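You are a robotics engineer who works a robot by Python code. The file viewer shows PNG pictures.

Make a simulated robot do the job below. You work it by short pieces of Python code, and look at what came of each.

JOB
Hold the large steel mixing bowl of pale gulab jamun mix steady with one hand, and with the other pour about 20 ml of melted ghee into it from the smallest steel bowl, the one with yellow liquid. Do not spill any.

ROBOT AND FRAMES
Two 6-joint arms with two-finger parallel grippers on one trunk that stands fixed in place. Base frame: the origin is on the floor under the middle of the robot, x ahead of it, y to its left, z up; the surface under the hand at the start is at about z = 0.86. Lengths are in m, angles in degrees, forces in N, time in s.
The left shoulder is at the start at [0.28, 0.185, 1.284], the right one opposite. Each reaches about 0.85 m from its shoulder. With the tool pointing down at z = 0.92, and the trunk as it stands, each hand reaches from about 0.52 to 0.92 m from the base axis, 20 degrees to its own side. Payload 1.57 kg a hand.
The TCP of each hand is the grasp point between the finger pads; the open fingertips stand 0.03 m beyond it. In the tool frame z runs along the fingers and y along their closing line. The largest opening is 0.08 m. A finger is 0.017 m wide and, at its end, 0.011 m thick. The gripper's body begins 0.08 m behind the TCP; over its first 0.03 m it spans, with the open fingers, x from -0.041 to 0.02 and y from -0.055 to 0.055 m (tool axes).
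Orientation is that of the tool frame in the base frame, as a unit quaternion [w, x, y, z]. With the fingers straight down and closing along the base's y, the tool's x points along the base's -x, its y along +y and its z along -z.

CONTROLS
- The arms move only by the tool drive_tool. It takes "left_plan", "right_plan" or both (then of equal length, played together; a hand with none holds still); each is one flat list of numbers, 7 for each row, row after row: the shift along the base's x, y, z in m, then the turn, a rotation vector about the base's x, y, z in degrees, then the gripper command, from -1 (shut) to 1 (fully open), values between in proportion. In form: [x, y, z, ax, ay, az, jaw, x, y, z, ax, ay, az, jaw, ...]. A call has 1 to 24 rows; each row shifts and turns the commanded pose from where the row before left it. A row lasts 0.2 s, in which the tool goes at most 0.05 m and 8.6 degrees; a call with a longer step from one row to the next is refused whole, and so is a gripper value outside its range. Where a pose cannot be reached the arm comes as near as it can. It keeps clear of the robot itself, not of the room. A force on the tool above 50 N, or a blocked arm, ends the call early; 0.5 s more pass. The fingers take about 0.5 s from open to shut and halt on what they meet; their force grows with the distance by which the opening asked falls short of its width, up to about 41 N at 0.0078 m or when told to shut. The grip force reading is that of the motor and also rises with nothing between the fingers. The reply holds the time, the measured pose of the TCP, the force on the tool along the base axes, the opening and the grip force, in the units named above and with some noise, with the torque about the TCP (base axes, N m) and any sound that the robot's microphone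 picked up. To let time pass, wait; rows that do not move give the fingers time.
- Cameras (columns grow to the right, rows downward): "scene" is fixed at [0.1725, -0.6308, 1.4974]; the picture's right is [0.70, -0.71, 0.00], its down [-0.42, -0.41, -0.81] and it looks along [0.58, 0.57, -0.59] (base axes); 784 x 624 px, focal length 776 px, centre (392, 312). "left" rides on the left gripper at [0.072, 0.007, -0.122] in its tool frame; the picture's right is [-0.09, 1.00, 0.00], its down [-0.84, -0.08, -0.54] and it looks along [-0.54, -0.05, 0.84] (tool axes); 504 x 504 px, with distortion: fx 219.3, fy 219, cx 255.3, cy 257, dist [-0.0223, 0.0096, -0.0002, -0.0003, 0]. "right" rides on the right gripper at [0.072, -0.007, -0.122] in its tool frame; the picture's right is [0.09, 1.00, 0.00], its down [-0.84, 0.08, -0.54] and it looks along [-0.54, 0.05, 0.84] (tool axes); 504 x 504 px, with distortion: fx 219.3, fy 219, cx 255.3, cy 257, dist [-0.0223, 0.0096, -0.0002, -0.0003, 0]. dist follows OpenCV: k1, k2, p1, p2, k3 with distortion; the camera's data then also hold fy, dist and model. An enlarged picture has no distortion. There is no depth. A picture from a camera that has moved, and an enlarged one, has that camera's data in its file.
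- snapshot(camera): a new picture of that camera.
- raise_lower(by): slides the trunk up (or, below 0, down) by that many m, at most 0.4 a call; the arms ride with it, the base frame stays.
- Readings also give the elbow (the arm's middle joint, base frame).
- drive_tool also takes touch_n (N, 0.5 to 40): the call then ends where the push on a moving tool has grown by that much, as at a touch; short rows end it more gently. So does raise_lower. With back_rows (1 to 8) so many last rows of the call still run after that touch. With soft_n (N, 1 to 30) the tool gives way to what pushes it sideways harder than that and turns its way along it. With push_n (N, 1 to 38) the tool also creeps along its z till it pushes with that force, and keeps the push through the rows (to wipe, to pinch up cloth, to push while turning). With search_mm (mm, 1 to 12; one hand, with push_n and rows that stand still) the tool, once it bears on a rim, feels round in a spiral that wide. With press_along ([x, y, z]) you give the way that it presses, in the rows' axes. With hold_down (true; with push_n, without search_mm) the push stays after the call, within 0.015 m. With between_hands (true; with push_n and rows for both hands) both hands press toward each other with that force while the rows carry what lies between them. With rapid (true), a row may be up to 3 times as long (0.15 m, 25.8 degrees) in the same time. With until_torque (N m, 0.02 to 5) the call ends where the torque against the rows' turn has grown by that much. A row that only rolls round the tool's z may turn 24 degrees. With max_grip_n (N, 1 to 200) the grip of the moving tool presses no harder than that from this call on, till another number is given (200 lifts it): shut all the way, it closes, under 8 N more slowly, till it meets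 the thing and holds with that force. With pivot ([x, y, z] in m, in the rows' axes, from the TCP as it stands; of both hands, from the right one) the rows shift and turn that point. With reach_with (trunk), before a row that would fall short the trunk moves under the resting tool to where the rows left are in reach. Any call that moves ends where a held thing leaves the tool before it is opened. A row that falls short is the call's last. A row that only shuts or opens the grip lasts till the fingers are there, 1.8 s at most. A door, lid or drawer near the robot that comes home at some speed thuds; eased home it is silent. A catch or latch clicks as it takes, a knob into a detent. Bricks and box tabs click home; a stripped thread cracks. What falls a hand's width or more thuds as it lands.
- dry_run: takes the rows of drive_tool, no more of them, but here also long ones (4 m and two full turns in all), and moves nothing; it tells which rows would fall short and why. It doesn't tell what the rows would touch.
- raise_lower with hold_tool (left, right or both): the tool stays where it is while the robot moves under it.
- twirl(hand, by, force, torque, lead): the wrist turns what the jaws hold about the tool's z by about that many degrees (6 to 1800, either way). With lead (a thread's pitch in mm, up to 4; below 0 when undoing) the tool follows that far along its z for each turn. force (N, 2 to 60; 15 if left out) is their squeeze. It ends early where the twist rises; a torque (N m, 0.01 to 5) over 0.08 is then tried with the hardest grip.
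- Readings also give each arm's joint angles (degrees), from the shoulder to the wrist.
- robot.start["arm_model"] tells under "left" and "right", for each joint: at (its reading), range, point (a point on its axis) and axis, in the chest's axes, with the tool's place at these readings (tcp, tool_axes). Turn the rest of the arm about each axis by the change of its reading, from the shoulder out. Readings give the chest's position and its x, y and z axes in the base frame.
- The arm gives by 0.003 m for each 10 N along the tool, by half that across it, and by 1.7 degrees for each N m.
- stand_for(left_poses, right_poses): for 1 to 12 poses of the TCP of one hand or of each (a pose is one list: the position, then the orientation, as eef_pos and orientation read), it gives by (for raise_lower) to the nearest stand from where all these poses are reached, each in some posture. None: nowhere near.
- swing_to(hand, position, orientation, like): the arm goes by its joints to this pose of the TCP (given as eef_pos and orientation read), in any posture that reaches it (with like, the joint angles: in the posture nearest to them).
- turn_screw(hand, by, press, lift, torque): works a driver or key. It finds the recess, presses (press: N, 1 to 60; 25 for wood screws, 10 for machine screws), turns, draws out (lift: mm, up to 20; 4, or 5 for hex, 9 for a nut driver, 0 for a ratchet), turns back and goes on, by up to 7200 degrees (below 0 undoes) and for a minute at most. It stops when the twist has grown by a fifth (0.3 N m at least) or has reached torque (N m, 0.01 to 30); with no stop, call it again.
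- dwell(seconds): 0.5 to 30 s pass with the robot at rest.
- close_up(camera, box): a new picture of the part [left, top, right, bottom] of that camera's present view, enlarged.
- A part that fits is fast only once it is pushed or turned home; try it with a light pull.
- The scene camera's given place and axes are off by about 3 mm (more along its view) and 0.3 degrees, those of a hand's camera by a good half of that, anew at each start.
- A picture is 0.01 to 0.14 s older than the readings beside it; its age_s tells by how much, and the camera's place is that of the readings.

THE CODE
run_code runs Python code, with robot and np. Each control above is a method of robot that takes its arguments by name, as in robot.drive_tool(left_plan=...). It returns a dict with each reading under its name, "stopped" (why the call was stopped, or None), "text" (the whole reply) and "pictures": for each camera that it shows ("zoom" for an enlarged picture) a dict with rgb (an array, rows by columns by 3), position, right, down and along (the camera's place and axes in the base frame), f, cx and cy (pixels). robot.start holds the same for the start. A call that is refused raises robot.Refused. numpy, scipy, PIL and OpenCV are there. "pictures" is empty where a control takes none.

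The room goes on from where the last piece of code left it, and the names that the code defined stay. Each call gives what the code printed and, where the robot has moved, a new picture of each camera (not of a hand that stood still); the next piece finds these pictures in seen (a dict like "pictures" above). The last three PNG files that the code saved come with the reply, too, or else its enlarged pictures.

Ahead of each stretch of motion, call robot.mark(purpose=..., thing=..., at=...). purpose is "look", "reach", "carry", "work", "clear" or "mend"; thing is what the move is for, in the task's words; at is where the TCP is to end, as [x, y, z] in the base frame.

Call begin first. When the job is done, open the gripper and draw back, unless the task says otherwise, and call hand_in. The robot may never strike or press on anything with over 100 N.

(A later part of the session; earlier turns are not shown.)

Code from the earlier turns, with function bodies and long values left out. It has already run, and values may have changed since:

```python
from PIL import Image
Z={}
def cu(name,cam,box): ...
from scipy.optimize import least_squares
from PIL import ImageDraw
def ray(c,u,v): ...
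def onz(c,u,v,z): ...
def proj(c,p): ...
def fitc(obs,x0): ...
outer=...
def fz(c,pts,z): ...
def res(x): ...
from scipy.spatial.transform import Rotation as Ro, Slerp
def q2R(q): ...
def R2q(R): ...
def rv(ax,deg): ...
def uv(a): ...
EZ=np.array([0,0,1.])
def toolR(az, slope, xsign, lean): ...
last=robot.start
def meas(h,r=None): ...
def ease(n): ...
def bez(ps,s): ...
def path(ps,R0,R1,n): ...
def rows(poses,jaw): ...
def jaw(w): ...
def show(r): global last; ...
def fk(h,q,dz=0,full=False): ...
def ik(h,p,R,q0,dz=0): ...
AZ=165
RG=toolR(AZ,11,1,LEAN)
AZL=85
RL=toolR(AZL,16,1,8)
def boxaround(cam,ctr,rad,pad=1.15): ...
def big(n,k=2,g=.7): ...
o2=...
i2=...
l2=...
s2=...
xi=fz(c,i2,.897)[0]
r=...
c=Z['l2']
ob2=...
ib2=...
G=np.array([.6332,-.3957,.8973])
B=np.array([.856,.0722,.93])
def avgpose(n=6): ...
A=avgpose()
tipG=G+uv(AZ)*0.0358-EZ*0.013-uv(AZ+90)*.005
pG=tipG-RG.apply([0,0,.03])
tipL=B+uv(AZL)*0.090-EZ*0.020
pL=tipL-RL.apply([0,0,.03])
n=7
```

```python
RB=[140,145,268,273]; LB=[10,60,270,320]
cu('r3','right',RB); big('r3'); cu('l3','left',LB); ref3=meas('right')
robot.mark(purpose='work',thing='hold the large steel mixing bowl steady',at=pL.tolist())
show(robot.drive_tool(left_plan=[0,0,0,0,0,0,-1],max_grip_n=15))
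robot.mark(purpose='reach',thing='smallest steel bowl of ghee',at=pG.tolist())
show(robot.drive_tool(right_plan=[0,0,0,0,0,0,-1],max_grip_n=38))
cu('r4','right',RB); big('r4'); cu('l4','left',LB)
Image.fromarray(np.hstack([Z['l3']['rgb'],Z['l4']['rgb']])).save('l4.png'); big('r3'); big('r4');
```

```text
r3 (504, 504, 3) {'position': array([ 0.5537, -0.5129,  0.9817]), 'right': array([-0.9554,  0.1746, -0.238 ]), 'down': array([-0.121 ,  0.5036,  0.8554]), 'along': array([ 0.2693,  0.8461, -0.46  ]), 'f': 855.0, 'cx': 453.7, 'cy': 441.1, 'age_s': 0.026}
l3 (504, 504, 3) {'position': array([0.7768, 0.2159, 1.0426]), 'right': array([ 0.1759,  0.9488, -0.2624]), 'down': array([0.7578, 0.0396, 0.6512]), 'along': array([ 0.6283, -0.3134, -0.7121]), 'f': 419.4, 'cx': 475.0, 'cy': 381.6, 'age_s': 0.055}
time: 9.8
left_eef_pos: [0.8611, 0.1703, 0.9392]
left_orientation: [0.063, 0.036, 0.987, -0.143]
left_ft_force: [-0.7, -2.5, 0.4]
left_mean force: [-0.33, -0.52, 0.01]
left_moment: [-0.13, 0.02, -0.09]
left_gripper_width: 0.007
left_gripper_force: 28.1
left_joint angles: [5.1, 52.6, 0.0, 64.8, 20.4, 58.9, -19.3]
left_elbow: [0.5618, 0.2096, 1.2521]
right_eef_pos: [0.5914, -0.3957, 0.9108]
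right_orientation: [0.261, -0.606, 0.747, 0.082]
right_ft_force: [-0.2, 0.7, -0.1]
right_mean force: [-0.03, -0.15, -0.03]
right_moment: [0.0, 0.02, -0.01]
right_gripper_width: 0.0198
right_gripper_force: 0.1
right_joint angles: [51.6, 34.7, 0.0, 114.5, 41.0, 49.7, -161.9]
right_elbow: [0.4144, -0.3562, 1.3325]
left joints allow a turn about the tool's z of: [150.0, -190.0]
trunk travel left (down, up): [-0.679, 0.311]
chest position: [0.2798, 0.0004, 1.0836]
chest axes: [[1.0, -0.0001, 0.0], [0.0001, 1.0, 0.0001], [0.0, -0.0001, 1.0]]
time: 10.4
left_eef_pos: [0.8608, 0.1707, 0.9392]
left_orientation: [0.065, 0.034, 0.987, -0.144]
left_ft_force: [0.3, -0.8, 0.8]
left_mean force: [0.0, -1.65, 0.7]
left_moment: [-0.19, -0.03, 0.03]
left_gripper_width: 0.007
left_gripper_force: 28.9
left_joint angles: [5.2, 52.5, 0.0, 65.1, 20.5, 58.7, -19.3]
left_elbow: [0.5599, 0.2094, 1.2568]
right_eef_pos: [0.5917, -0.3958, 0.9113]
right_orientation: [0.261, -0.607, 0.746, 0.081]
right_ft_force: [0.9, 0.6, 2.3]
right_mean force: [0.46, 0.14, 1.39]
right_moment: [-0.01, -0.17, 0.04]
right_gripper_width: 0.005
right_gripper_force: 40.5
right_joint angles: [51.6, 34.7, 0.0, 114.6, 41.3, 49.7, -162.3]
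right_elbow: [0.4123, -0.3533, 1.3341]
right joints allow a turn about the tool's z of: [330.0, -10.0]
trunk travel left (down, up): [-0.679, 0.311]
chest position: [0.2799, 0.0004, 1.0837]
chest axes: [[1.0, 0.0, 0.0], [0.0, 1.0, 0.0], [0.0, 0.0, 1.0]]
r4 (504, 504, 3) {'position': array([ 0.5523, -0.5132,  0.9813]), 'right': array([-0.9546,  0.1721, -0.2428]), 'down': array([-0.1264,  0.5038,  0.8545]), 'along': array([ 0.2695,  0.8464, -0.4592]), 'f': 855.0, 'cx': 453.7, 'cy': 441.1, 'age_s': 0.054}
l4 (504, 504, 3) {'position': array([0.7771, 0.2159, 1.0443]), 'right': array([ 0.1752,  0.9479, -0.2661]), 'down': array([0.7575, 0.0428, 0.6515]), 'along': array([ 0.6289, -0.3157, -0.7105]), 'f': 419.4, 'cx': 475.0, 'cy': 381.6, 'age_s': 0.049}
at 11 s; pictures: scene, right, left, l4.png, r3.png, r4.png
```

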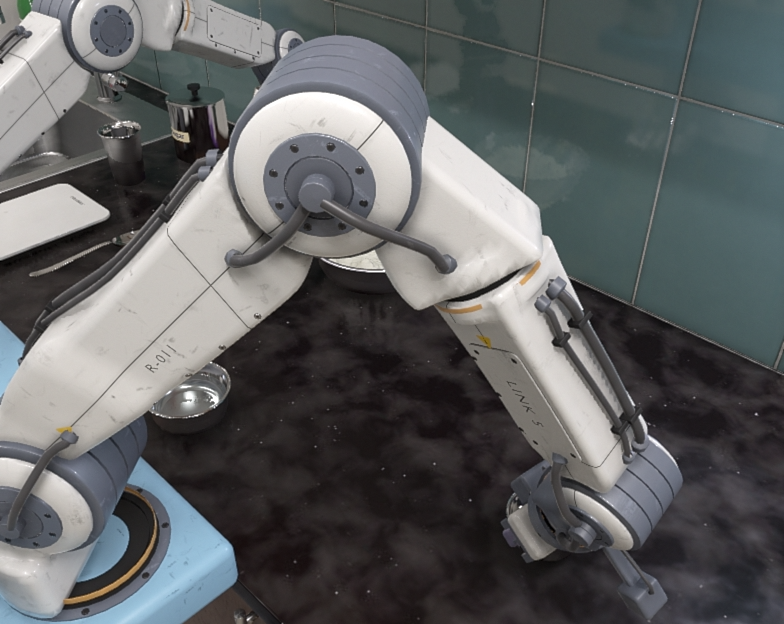

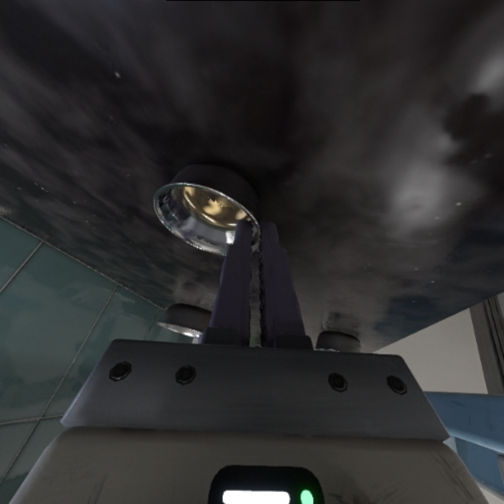

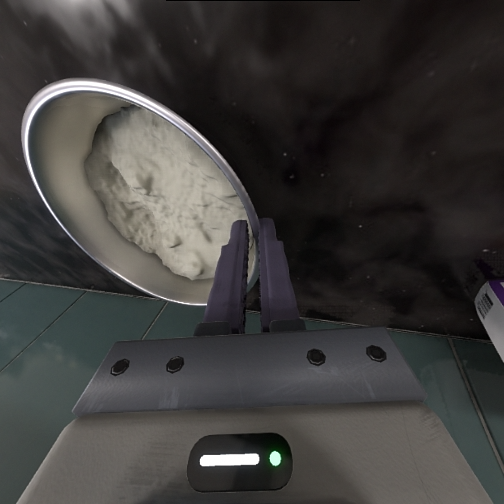

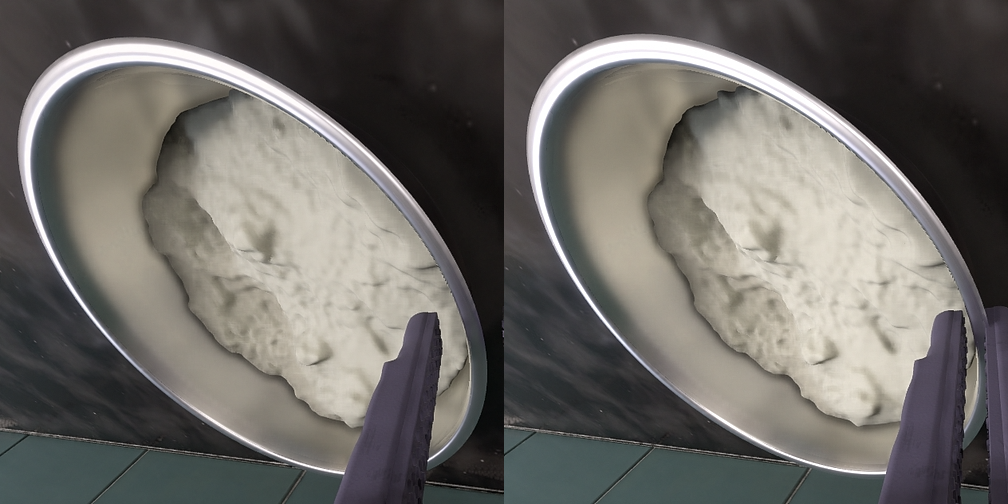

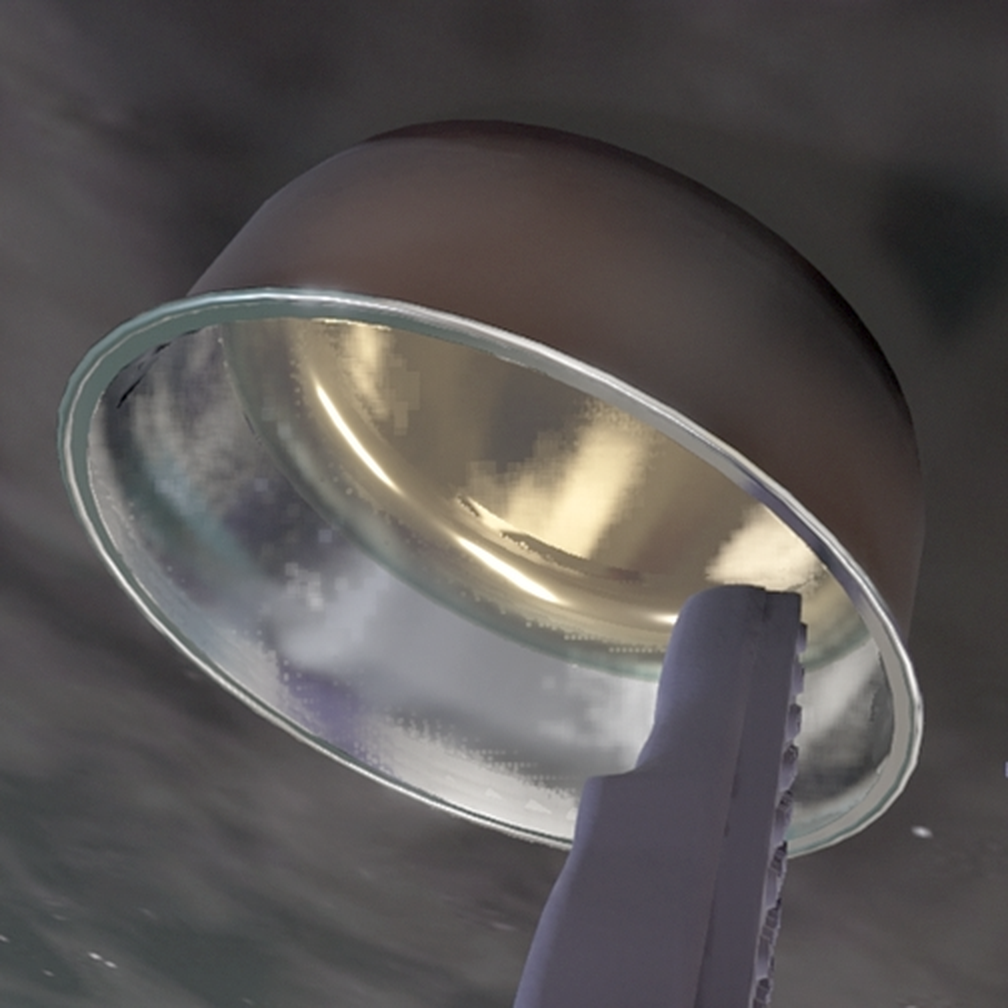

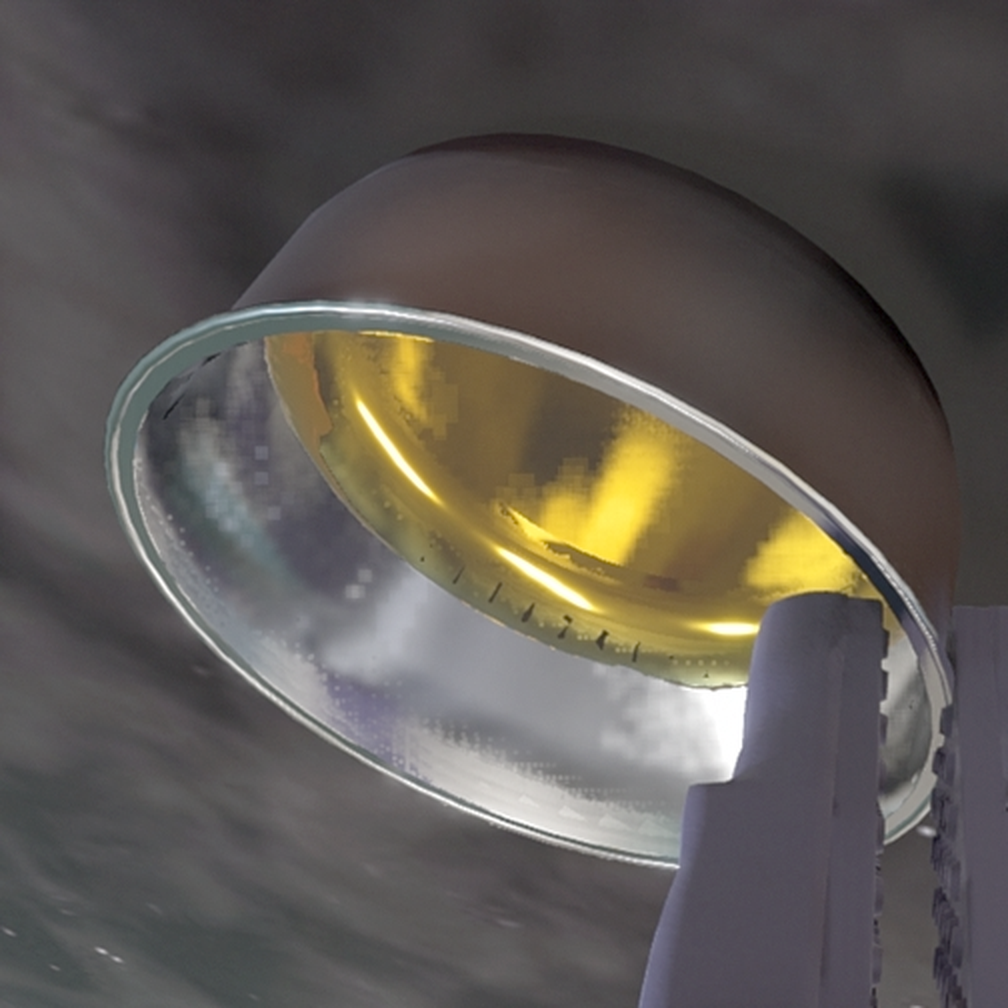

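```python
pG0,RG0=meas('right')
cmd=(pG.copy(),RG)
AZP=195; Qy=rv(EZ,AZP-AZ); d=uv(100)
Gc=G+uv(AZ)*.002
ctrH=np.r_[B[:2]-d[:2]*(.02+.039),.988]
pH=ctrH+Qy.apply(pG-Gc); RH=Qy*RG
robot.mark(purpose='carry',thing='smallest steel bowl of ghee',at=pH.tolist())
p1=pG+[0.004,0.008,.05]
show(robot.drive_tool(right_plan=rows(path([pG,pG+EZ*.03,p1],RG,RG,6),-1))); cmd=(p1,RG)
cu('r5','right',RB); big('r5'); ref5=meas('right')
```

```text
time: 12.9
left_eef_pos: [0.8606, 0.1708, 0.9392]
left_orientation: [0.065, 0.034, 0.987, -0.144]
left_ft_force: [-0.2, -0.6, 1.4]
left_moment: [-0.16, -0.01, 0.02]
left_gripper_width: 0.007
left_gripper_force: 28.4
left_joint angles: [5.2, 52.4, 0.0, 65.2, 20.5, 58.6, -19.3]
left_elbow: [0.5599, 0.2094, 1.2568]
right_eef_pos: [0.5962, -0.3874, 0.9597]
right_orientation: [0.261, -0.605, 0.747, 0.082]
right_ft_force: [-0.4, -0.1, 0.1]
right_moment: [-0.02, -0.01, -0.03]
right_gripper_width: 0.0042
right_gripper_force: 40.7
right_joint angles: [50.2, 27.7, 0.0, 114.1, 37.9, 54.9, -155.1]
right_elbow: [0.3977, -0.3271, 1.3586]
right joints allow a turn about the tool's z of: [320.0, -10.0]
trunk travel left (down, up): [-0.679, 0.311]
chest position: [0.2799, 0.0005, 1.0836]
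chest axes: [[1.0, 0.0, -0.0001], [0.0, 1.0, 0.0], [0.0001, 0.0, 1.0]]
r5 (504, 504, 3) {'position': array([ 0.5577, -0.5049,  1.0297]), 'right': array([-0.9563,  0.1704, -0.2375]), 'down': array([-0.123 ,  0.5027,  0.8556]), 'along': array([ 0.2652,  0.8475, -0.4598]), 'f': 855.0, 'cx': 453.7, 'cy': 441.1, 'age_s': 0.027}
at 14 s; pictures: scene, right, r5.png
```

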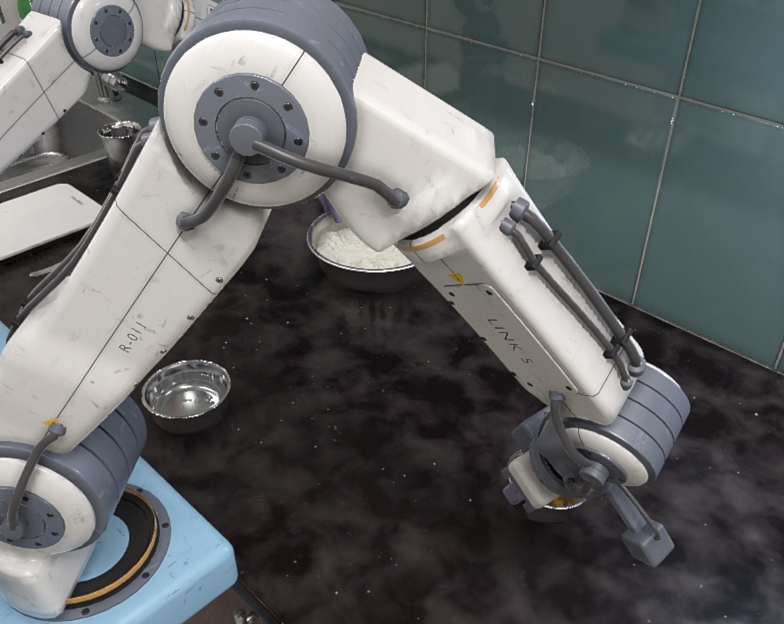

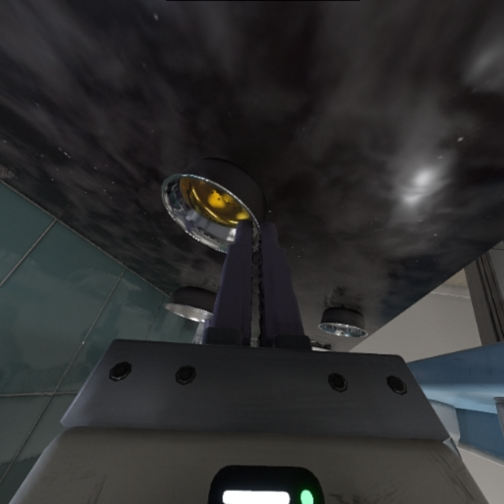

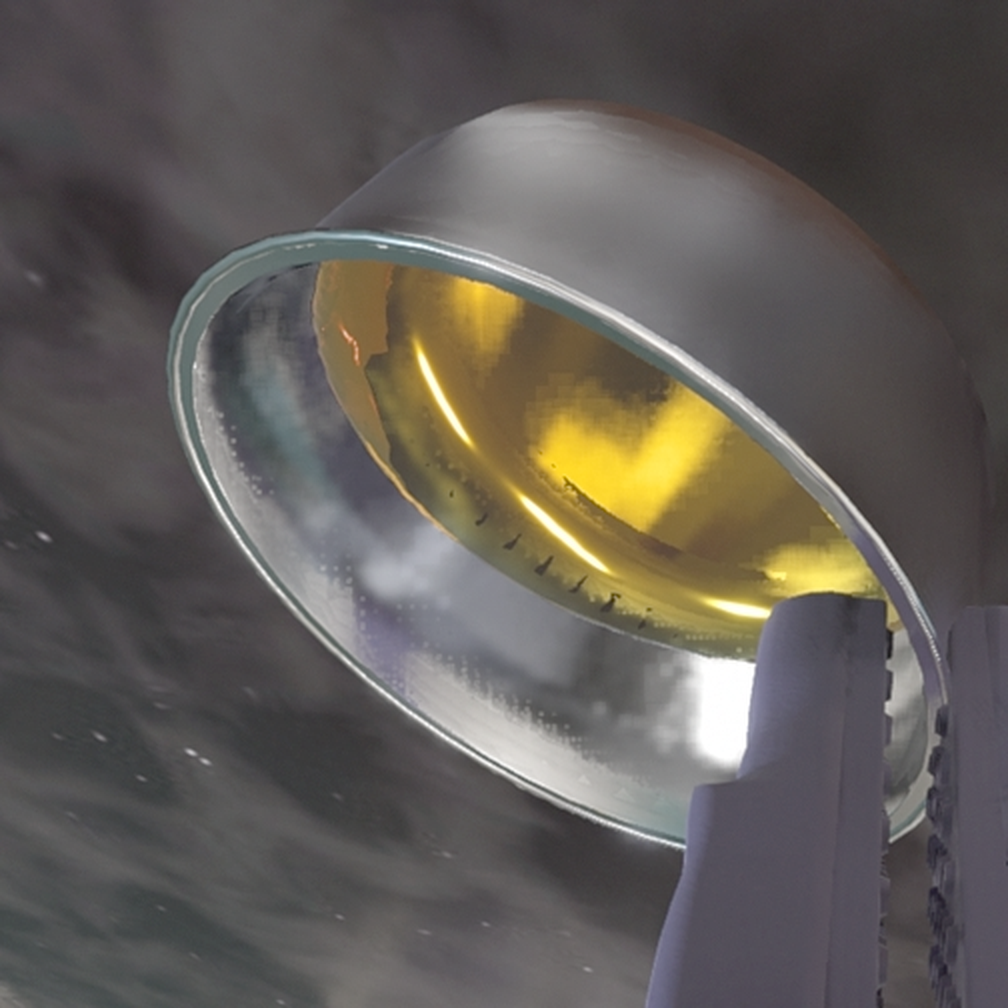

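```python
o3=np.array([(57,430),(68,380),(105,335),(170,302),(270,287),(400,298),(500,324),(600,366),(700,423),(800,500),(870,582),(912,660),(924,720),(908,785),(860,833),(790,858),(570,851),(450,818),(330,762),(220,688),(130,600),(75,510)])/2
o4=np.array([(105,450),(120,385),(160,342),(230,310),(320,298),(420,307),(520,330),(620,368),(720,420),(820,493),(890,568),(935,640),(890,843),(676,869),(550,846),(430,802),(320,739),(220,660),(140,560)])/2
o5=np.array([(166,365),(180,305),(220,262),(280,234),(350,227),(450,241),(550,275),(650,328),(750,400),(830,475),(890,552),(935,635),(895,842),(684,849),(580,818),(470,763),(360,685),(260,580),(190,460)])/2
def fit3(c,pts,ctr0,n0=EZ,Rr=.0398,tube=.0007):
    n0=np.array(n0,float); a=np.cross(n0,[0.3,1,0.01]); a/=np.linalg.norm(a); b=np.cross(n0,a)
    D=np.array([ray(c,u,v) for u,v in pts]); t=np.radians(np.arange(0,360,.25))
    def nn(x): n=n0+a*x[3]+b*x[4]; return n/np.linalg.norm(n)
    def f(x):
        n=nn(x); ctr=x[:3]; s=((ctr-c['position'])@n)/(D@n); q=c['position']+D*s[:,None]-ctr
        r=np.linalg.norm(q,axis=1); rad=q/r[:,None]; tan=np.cross(n,rad); m=np.cross(D,tan); m/=np.linalg.norm(m,axis=1)[:,None]
        return ((r-Rr)*np.abs((m*rad).sum(1))-tube)*1000
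    r=least_squares(f,np.r_[ctr0,0,0],x_scale=[.001]*3+[.02]*2,loss='soft_l1',f_scale=.2); return r.x[:3],nn(r.x),r.fun
def tilt(n): return np.degrees(np.arccos(n[2])).round(1),np.degrees(np.arctan2(n[1],n[0])).round(0)
for nme,o,c0 in (('s_ghee2',outer,G),('r2',o2,G),('r3',o3,G),('r4',o4,G),('r5',o5,G+EZ*.045)):
    ctr,n,e=fit3(Z[nme],o,c0); print(nme,ctr.round(4),n.round(3),tilt(n),np.std(e).round(2))
cu('r6','right',RB); big('r6');
```

```text
s_ghee2 [ 0.6405 -0.3881  0.8868] [-0.004  0.009  1.   ] (np.float64(0.6), np.float64(117.0)) 0.28
r2 [ 0.635  -0.3966  0.8972] [ 0.006 -0.     1.   ] (np.float64(0.3), np.float64(-1.0)) 0.1
r3 [ 0.6355 -0.3965  0.898 ] [-0.001 -0.003  1.   ] (np.float64(0.2), np.float64(-117.0)) 0.11
r4 [ 0.6316 -0.3945  0.8969] [ 0.003 -0.008  1.   ] (np.float64(0.5), np.float64(-70.0)) 0.12
r5 [ 0.6359 -0.386   0.9399] [ 0.142 -0.068  0.988] (np.float64(9.1), np.float64(-26.0)) 0.17
r6 (504, 504, 3) {'position': array([ 0.5577, -0.5049,  1.0295]), 'right': array([-0.9563,  0.1706, -0.2374]), 'down': array([-0.1229,  0.5027,  0.8557]), 'along': array([ 0.2654,  0.8474, -0.4598]), 'f': 855.0, 'cx': 453.7, 'cy': 441.1, 'age_s': 0.021}
at 14 s; pictures: r6.png
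```

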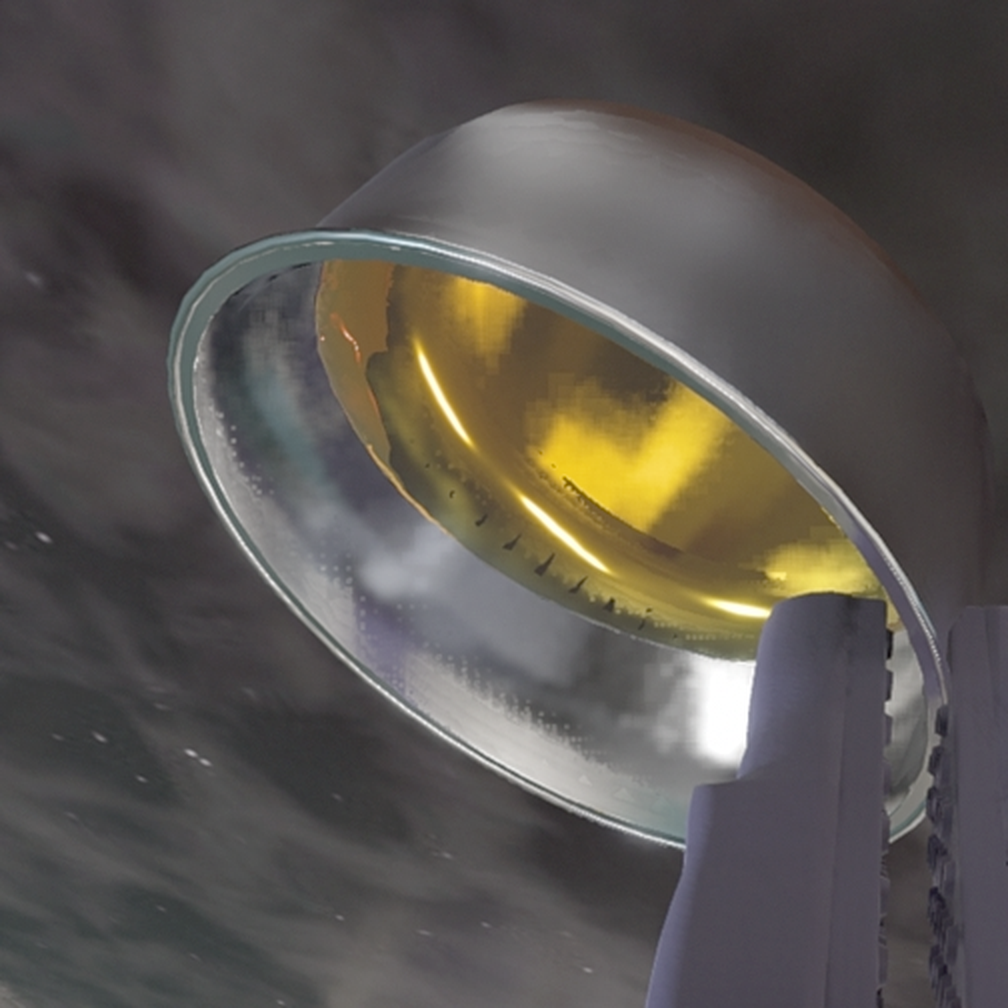

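```python
PD=np.array([0,1,5,10,15,20,23,25,27,29,31,33,35,35.8])/1000
PR=np.array([37.6,37.1,36.6,35.9,35.2,34.5,33.9,33.3,32.4,31.1,29.3,26.7,22.5,18])/1000
g=np.arange(-.038,.038,.0005)+.00025; gz=np.arange(0,.0358,.0004)+.0002
X,Y,Dp=np.meshgrid(g,g,gz,indexing='ij'); ins=np.hypot(X,Y)<np.interp(Dp,PD,PR); VX,VD=X[ins],Dp[ins]; dv=.5*.5*.4/1000
def vol(th,h):  # level h relative to rim centre
    t=np.radians(th); return ((-VX*np.sin(t)-VD*np.cos(t))<h).sum()*dv
def cap(th,head=0): return vol(th,-.0376*np.sin(np.radians(th))+head)
def wallpts(c,pts,ctr,n):
    o=[]
    for u,v in pts:
        dd=ray(c,u,v); s0=((ctr-c['position'])@n)/(dd@n); s=s0+np.arange(0,.1,.0001)
        q=c['position']+dd*s[:,None]-ctr; dep=-(q@n); r=np.linalg.norm(q+dep[:,None]*n,axis=1)
        i=np.argmax((r>np.interp(dep,PD,PR))|(dep>PD[-1])); o.append(np.r_[q[i],dep[i]])
    return np.array(o)
l3=np.array([(222,335),(240,400),(285,475),(360,550),(450,612),(550,657),(655,681)])/2
l4=np.array([(264,345),(285,420),(330,490),(400,560),(490,620),(590,659),(700,687),(745,686)])/2
l5=np.array([(320,265),(315,330),(340,410),(400,495),(460,548),(540,598),(620,633),(700,654),(752,660)])/2
for nme,o,l,c0 in (('r2',o2,l2,G),('r3',o3,l3,G),('r4',o4,l4,G),('r6',o5,l5,G+EZ*.045)):
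    ctr,n,e=fit3(Z[nme],o,c0); ctr=ctr+n*.0007; w=wallpts(Z[nme],l,ctr,n); print(nme,(w[:,2]*1000).round(1),(w[:,3]*1000).round(1),vol(tilt(n)[0],np.median(w[:,2])))
for th in range(25,75,3): print(th,round(cap(th),1),round(cap(th,.001),1),round(cap(th,.002),1))
```

```text
r2 [-19.3 -19.4 -19.2 -19.1 -19.5 -19.8 -20.1 -20.1 -20.6 -20.7 -20.4 -19.7] [19.1 19.2 18.9 18.9 19.3 19.7 20.  20.1 20.6 20.8 20.5 19.9] 47.826800000000006
r3 [-20.4 -20.7 -20.8 -20.9 -20.9 -20.9 -21.1] [20.4 20.7 20.8 21.  21.  21.  21.2] 43.9604
r4 [-20.3 -20.8 -20.9 -21.  -21.2 -21.8 -21.4 -21.9] [20.1 20.6 20.9 21.  21.3 22.  21.7 22.2] 42.9516
r6 [ -3.7 -21.5 -21.5 -21.3 -21.4 -21.4 -21.3 -21.3 -21.3] [ 0.  16.2 16.5 17.4 18.5 20.1 21.6 23.1 24.1] 41.2914
25 58.9 63.0 67.0
28 51.1 55.1 59.1
31 43.9 47.7 51.5
34 37.3 40.9 44.5
37 31.6 34.8 38.1
40 26.6 29.5 32.6
43 22.2 24.9 27.8
46 18.4 20.9 23.5
49 15.2 17.4 19.8
52 12.3 14.4 16.6
55 9.8 11.7 13.7
58 7.8 9.2 11.2
61 5.8 7.3 9.0
64 4.2 5.6 7.0
67 2.9 4.1 5.4
70 1.8 2.8 4.0
73 1.0 1.8 2.8
at 14 s; pictures: none, as the robot has not moved
```

```python
ctr,n,e=fit3(Z['r6'],o5,G+EZ*.045); ctr=ctr+n*.0007+Z['r6']['right']*.0016
pm,Rm=ref5; cT=Rm.inv().apply(ctr-pm); nT=Rm.inv().apply(n); print(cT,nT)
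Qlev=rv(np.cross(RG.apply(nT),EZ),np.degrees(np.arccos(RG.apply(nT)[2])))
RH=Qy*Qlev*RG
d=uv(100); axp=np.cross(EZ,d); lipxy=B[:2]-d[:2]*.018
def pourpose(th):
    lz=np.interp(th,[0,30,45,60],[.985,.962,.957,.955]); Q=rv(axp,th); R=Q*RH
    c=np.r_[lipxy,lz]-Q.apply(d*.04); return c-R.apply(cT),R
# clearance of the small bowl to the big rim
pts=np.array([uv(a)*(r+.001)-EZ*(dp+.001) for a in range(0,360,10) for r,dp in zip(PR,PD)])
rim=np.array([B+uv(a)*.096 for a in range(0,360,3)])
q=np.array(last['right_joint angles'])
for th in (0,10,20,30,45,50):
    p,R=pourpose(th); w=p+R.apply(cT)+rv(axp,th).apply(pts); q,e=ik('right',p,R,q,-.2)
    print(th,p.round(3),w[:,2].min().round(3),np.linalg.norm(w[:,None]-rim,axis=2).min().round(3),q.round(0),fk('right',q,-.2,True)[1][5].round(3))
pH,_=pourpose(0)
pa=path([cmd[0],cmd[0]+[.06,.10,.05],pH+[-.04,-.10,.008],pH],cmd[1],RH,22)
print(robot.dry_run(right_plan=rows(pa+[pourpose(30),pourpose(50)],-1))['text'])
```

```text
[ 0.00324059 -0.03203784  0.02854782] [-0.44339599 -0.34298332 -0.82810774]
0 [ 0.831 -0.006  0.999] 0.948 0.023 [  -7.   42.    0.   78.   41.   52. -128.] [ 0.794 -0.126  1.185]
10 [ 0.831 -0.002  1.001] 0.945 0.025 [ -11.   41.    0.   77.   27.   49. -117.] [ 0.787 -0.089  1.204]
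20 [0.83  0.002 1.001] 0.941 0.027 [ -15.   41.    0.   75.   12.   49. -105.] [ 0.78  -0.049  1.215]
30 [0.829 0.008 1.001] 0.939 0.029 [-20.  41.   0.  73.  -2.  51. -93.] [ 0.773 -0.005  1.219]
45 [0.827 0.02  1.005] 0.941 0.036 [-27.  45.   0.  67. -20.  59. -80.] [0.761 0.061 1.216]
50 [0.826 0.024 1.007] 0.943 0.038 [-29.  46.   0.  65. -25.  63. -77.] [0.757 0.084 1.213]
every row is in reach
at 14 s; pictures: scene
```

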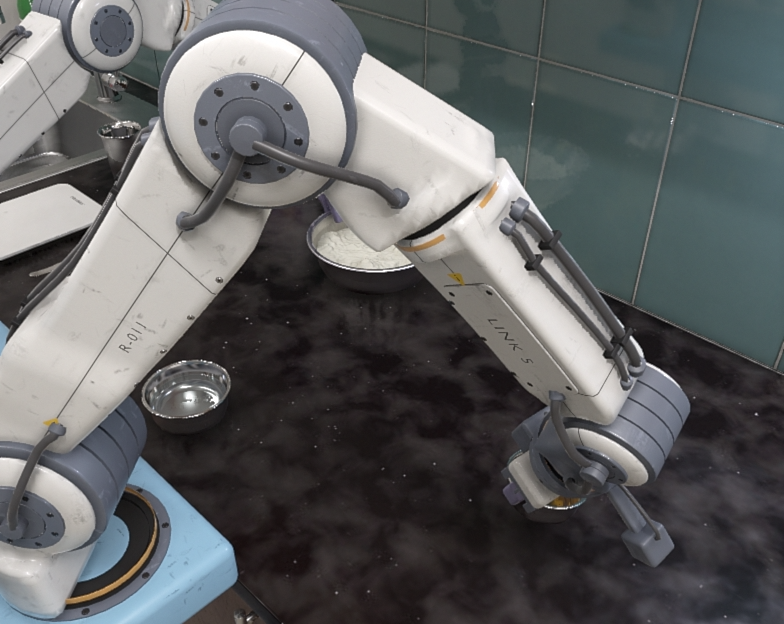

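```python
robot.mark(purpose='carry',thing='smallest steel bowl of ghee',at=pH.tolist())
show(robot.drive_tool(right_plan=rows(pa,-1))); cmd=(pH,RH)
SB=[300,150,480,300]
cu('s7','scene',SB); cu('r7','right',RB); big('r7');
```

```text
time: 18.9
left_eef_pos: [0.8618, 0.1702, 0.9401]
left_orientation: [0.065, 0.034, 0.987, -0.144]
left_ft_force: [-0.4, -0.5, 0.7]
left_moment: [-0.14, -0.05, 0.0]
left_gripper_width: 0.007
left_gripper_force: 28.9
left_joint angles: [5.2, 52.4, 0.0, 65.2, 20.4, 58.6, -19.3]
left_elbow: [0.5599, 0.2094, 1.2568]
right_eef_pos: [0.8319, -0.0063, 0.9986]
right_orientation: [-0.279, 0.785, -0.546, -0.089]
right_ft_force: [0.1, 0.2, -1.9]
right_moment: [0.01, 0.04, 0.01]
right_gripper_width: 0.0042
right_gripper_force: 40.8
right_joint angles: [-6.4, 42.7, 0.0, 77.5, 40.3, 52.5, -127.1]
right_elbow: [0.525, -0.1573, 1.304]
right joints allow a turn about the tool's z of: [300.0, -40.0]
trunk travel left (down, up): [-0.679, 0.311]
chest position: [0.2799, 0.0005, 1.0836]
chest axes: [[1.0, 0.0, -0.0001], [0.0, 1.0, 0.0], [0.0001, 0.0, 1.0]]
s7 (624, 784, 3) {'position': array([ 0.1725, -0.6308,  1.4974]), 'right': array([ 0.7031, -0.7111,  0.    ]), 'down': array([-0.417 , -0.4123, -0.81  ]), 'along': array([ 0.576 ,  0.5695, -0.5864]), 'f': 3228.7, 'cx': 400.3, 'cy': 673.9, 'age_s': 0.071}
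r7 (504, 504, 3) {'position': array([ 0.8462, -0.1288,  1.0702]), 'right': array([-0.8678, -0.3216, -0.3788]), 'down': array([-0.483 ,  0.3672,  0.7949]), 'along': array([-0.1165,  0.8728, -0.474 ]), 'f': 855.0, 'cx': 453.7, 'cy': 441.1, 'age_s': 0.028}
at 19 s; pictures: scene, right, s7.png, r7.png
```

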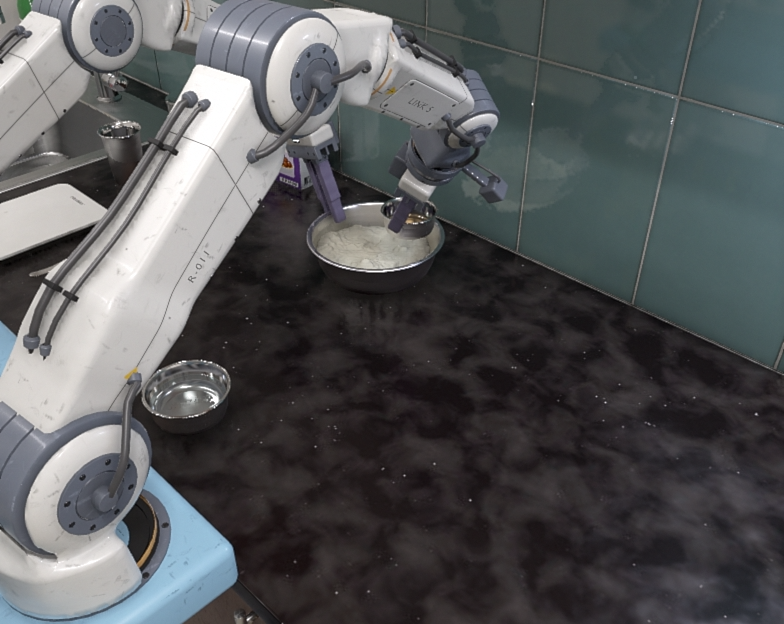

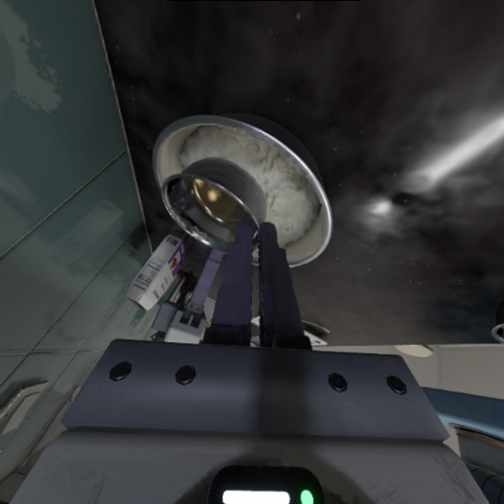

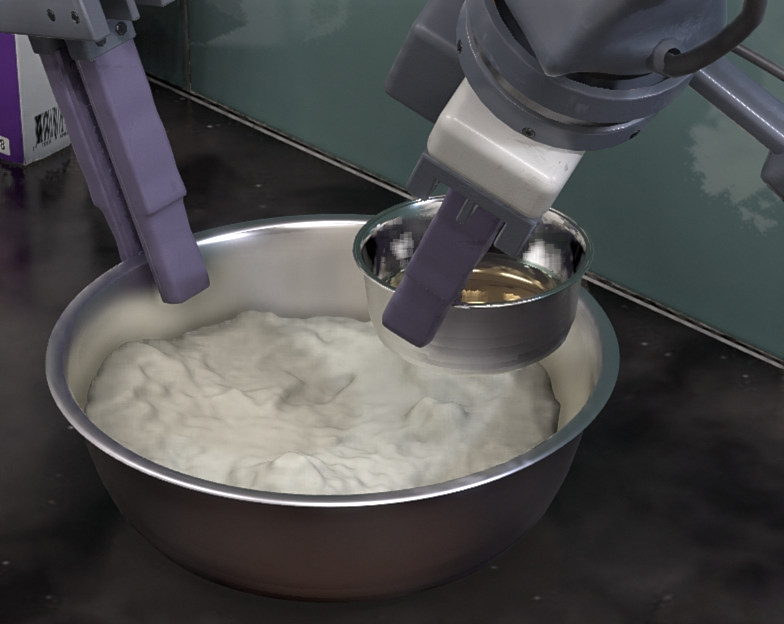

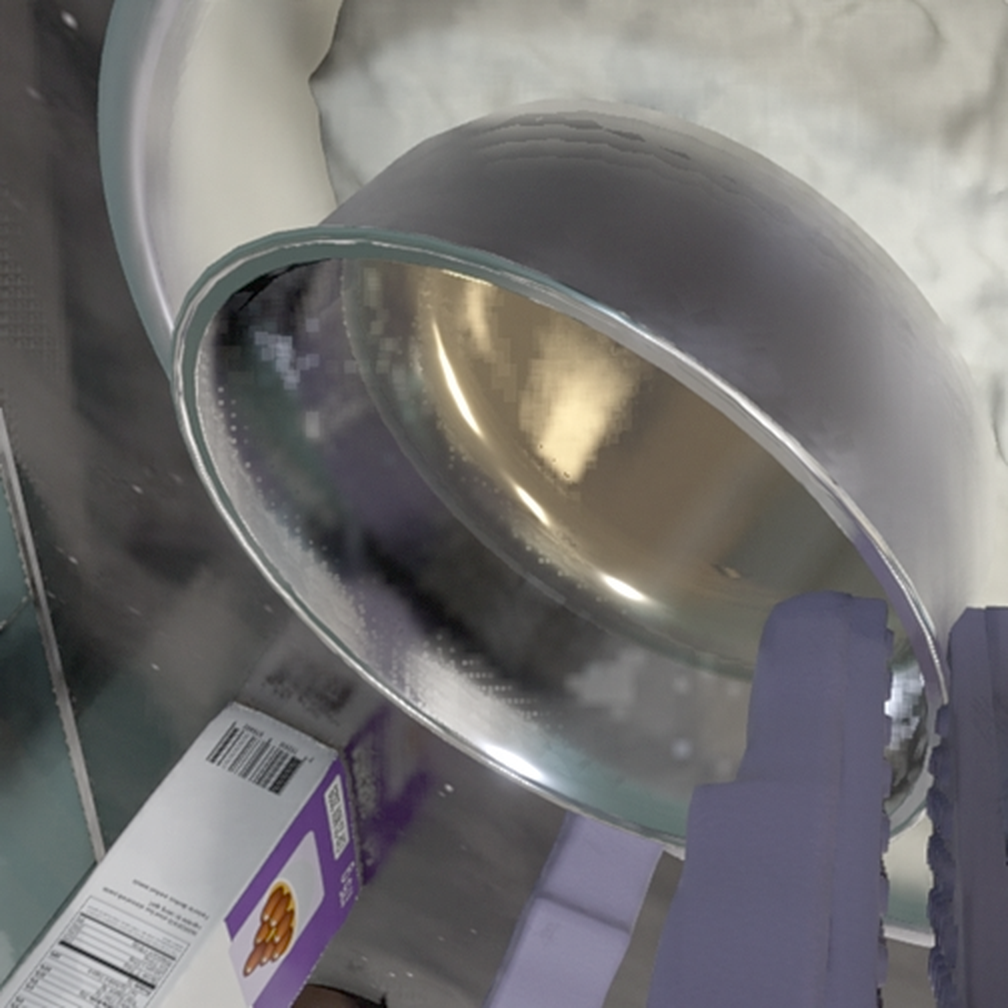

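```python
o7=np.array([(171,365),(185,303),(222,260),(280,232),(350,225),(450,239),(550,274),(650,327),(750,400),(830,475),(890,552),(935,635),(895,842),(684,848),(580,817),(470,760),(360,681),(260,574),(193,460)])/2
l7=np.array([(341,290),(355,365),(400,450),(460,522),(540,588),(620,634),(700,664),(750,676)])/2
ctr,n,e=fit3(Z['r7'],o7,pH+RH.apply(cT)); ctr=ctr+n*.0007; w=wallpts(Z['r7'],l7,ctr,n); print(ctr,tilt(n),(w[:,2]*1000).round(1),vol(tilt(n)[0],np.median(w[:,2])))
def tiltto(a,b,n,hold=0):
    ps=[pourpose(a+(b-a)*s) for s in ease(n)]; ps+= [ps[-1]]*hold
    r=robot.drive_tool(right_plan=rows(ps,-1)); show(r); return r
robot.mark(purpose='work',thing='pour about 20 ml of melted ghee into the mixing bowl',at=pourpose(44)[0].tolist())
tiltto(0,28,12)
cu('s8','scene',SB); cu('r8','right',RB); big('r8'); cu('l8','left',[0,130,200,330]); big('l8');
```

```text
[0.86886104 0.01433052 0.9848341 ] (np.float64(0.6), np.float64(5.0)) [-19.9 -20.1 -20.4 -20.6 -20.9 -21.3 -21.8 -21.9] 44.146
time: 21.8
left_eef_pos: [0.8618, 0.1702, 0.9401]
left_orientation: [0.065, 0.034, 0.987, -0.144]
left_ft_force: [0.2, -1.3, 0.6]
left_moment: [-0.15, 0.01, -0.01]
left_gripper_width: 0.007
left_gripper_force: 28.6
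left_joint angles: [5.2, 52.4, 0.0, 65.2, 20.4, 58.6, -19.3]
left_elbow: [0.56, 0.2082, 1.2524]
right_eef_pos: [0.8285, 0.0055, 1.0017]
right_orientation: [-0.105, 0.833, -0.538, 0.076]
right_ft_force: [-0.2, -0.1, 0.1]
right_moment: [0.01, 0.08, -0.03]
right_gripper_width: 0.0042
right_gripper_force: 40.5
right_joint angles: [-19.0, 41.3, 0.0, 73.2, 0.6, 50.6, -95.5]
right_elbow: [0.5086, -0.1049, 1.3097]
right joints allow a turn about the tool's z of: [260.0, -70.0]
trunk travel left (down, up): [-0.679, 0.311]
chest position: [0.2799, 0.0005, 1.0836]
chest axes: [[1.0, 0.0, -0.0001], [0.0, 1.0, 0.0], [0.0001, 0.0, 1.0]]
s8 (624, 784, 3) {'position': array([ 0.1725, -0.6308,  1.4974]), 'right': array([ 0.7031, -0.7111,  0.    ]), 'down': array([-0.417 , -0.4123, -0.81  ]), 'along': array([ 0.576 ,  0.5695, -0.5864]), 'f': 3228.7, 'cx': 400.3, 'cy': 673.9, 'age_s': 0.075}
r8 (504, 504, 3) {'position': array([ 0.8353, -0.0687,  1.124 ]), 'right': array([-0.8382, -0.4809, -0.257 ]), 'down': array([-0.5419,  0.6823,  0.4906]), 'along': array([-0.0606,  0.5506, -0.8326]), 'f': 855.0, 'cx': 453.7, 'cy': 441.1, 'age_s': 0.032}
l8 (504, 504, 3) {'position': array([0.7771, 0.2159, 1.0444]), 'right': array([ 0.1758,  0.948 , -0.2654]), 'down': array([0.7577, 0.0418, 0.6513]), 'along': array([ 0.6285, -0.3156, -0.711 ]), 'f': 544.9, 'cx': 641.5, 'cy': 319.8, 'age_s': 0.027}
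at 22 s; pictures: scene, right, s8.png, r8.png, l8.png
```

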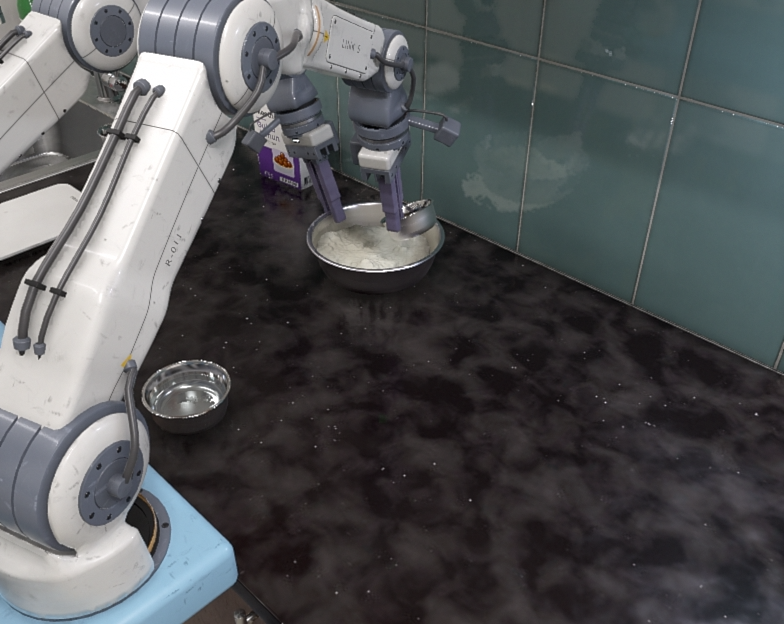

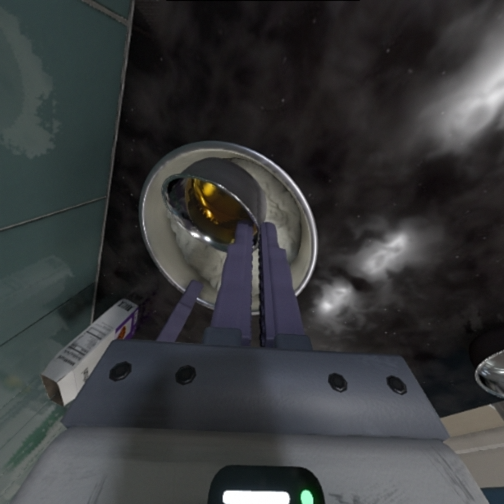

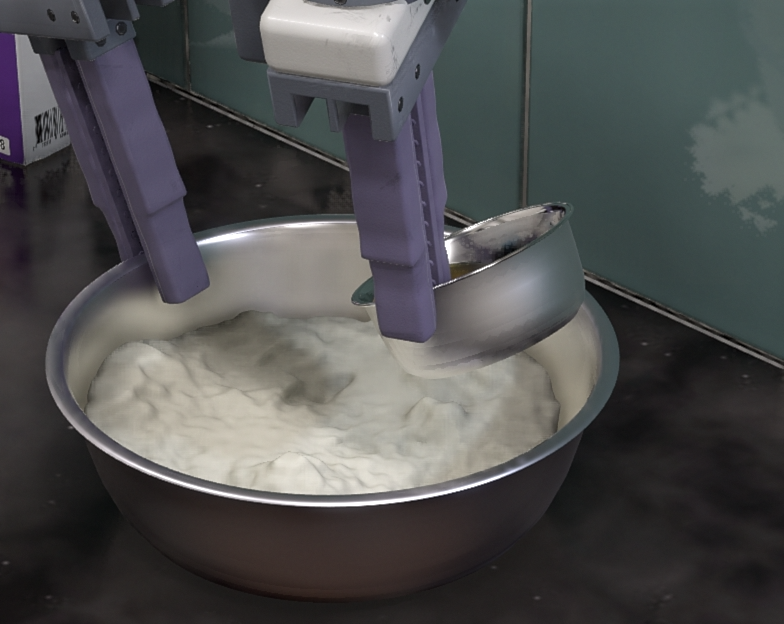

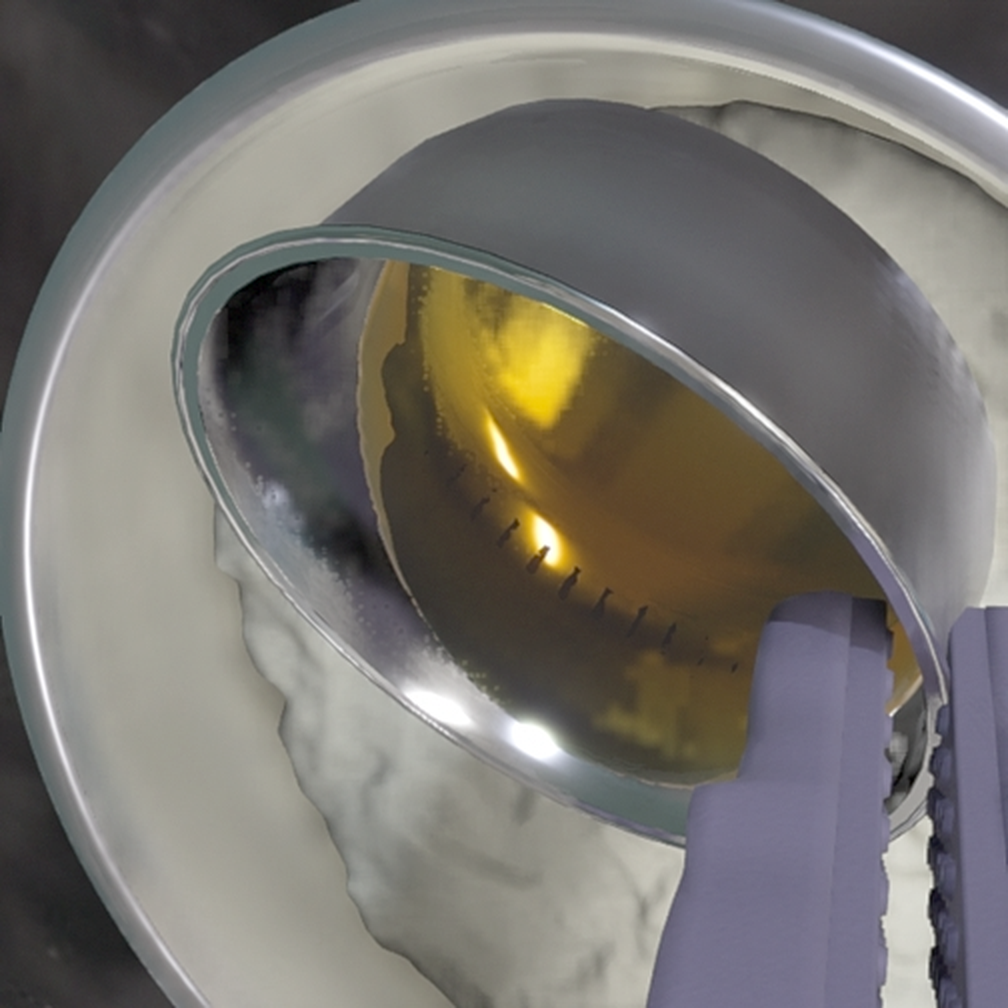

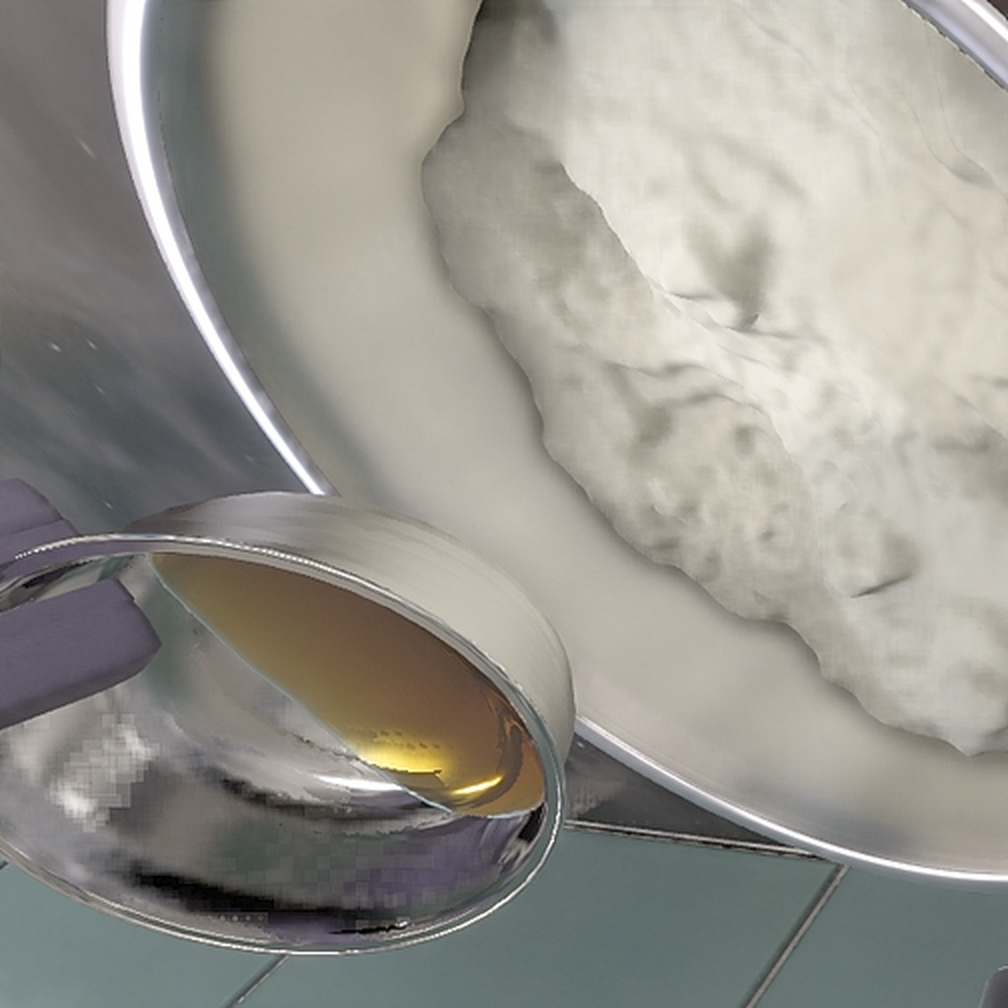

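```python
l8=np.array([(372,295),(357,380),(364,470),(385,550),(420,615),(470,682),(610,768),(680,786)])/2
ctr,n,e=fit3(Z['r8'],o7,meas('right')[0]+meas('right')[1].apply(cT),meas('right')[1].apply(nT)); ctr=ctr+n*.0007; w=wallpts(Z['r8'],l8,ctr,n); h8=np.median(w[:,2]);print(ctr,tilt(n),(w[:,2]*1000).round(1),vol(tilt(n)[0],h8))
ol8=np.array([(0,566),(60,541),(150,533),(280,553),(400,603),(490,663),(545,725),(566,800),(550,860),(490,915),(400,948),(300,956),(170,941),(70,908),(0,863)])/2
ll8=np.array([(160,580),(190,613),(230,648),(280,688),(330,732),(380,768),(440,805),(490,818),(530,812)])/2
c2,n2,e=fit3(Z['l8'],ol8,ctr,n); c2=c2+n2*.0007; print(c2,tilt(n2),e.std())
w=wallpts(Z['l8'],ll8,c2,n2); print((w[:,2]*1000).round(1),(w[:,3]*1000).round(1))
for u,v in ll8:
    q=onz(Z['l8'],u,v,c2[2]+h8)-c2; dep=-q@n2; print(round(dep*1000,1),round(np.linalg.norm(q+dep*n2)*1000,1))
```

```text
[0.86761768 0.0190395  0.98419828] (np.float64(28.1), np.float64(99.0)) [-20.4 -20.6 -20.8 -20.9 -21.4 -21.4 -22.1 -21.8] 38.0248
[0.86885473 0.017557   0.98197276] (np.float64(28.7), np.float64(96.0)) 0.3400787573638777
[-21.4 -21.8 -22.3 -22.8 -22.5 -22.3 -21.2 -20.8 -20.4] [32.4 34.5 35.5 35.8 35.2 33.2 27.9 21.8 14.7]
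31.9 27.4
32.9 23.0
32.8 18.2
32.1 14.7
32.0 18.5
30.6 24.1
27.8 31.8
22.6 34.5
16.1 35.5
at 22 s; pictures: none, as the robot has not moved
```

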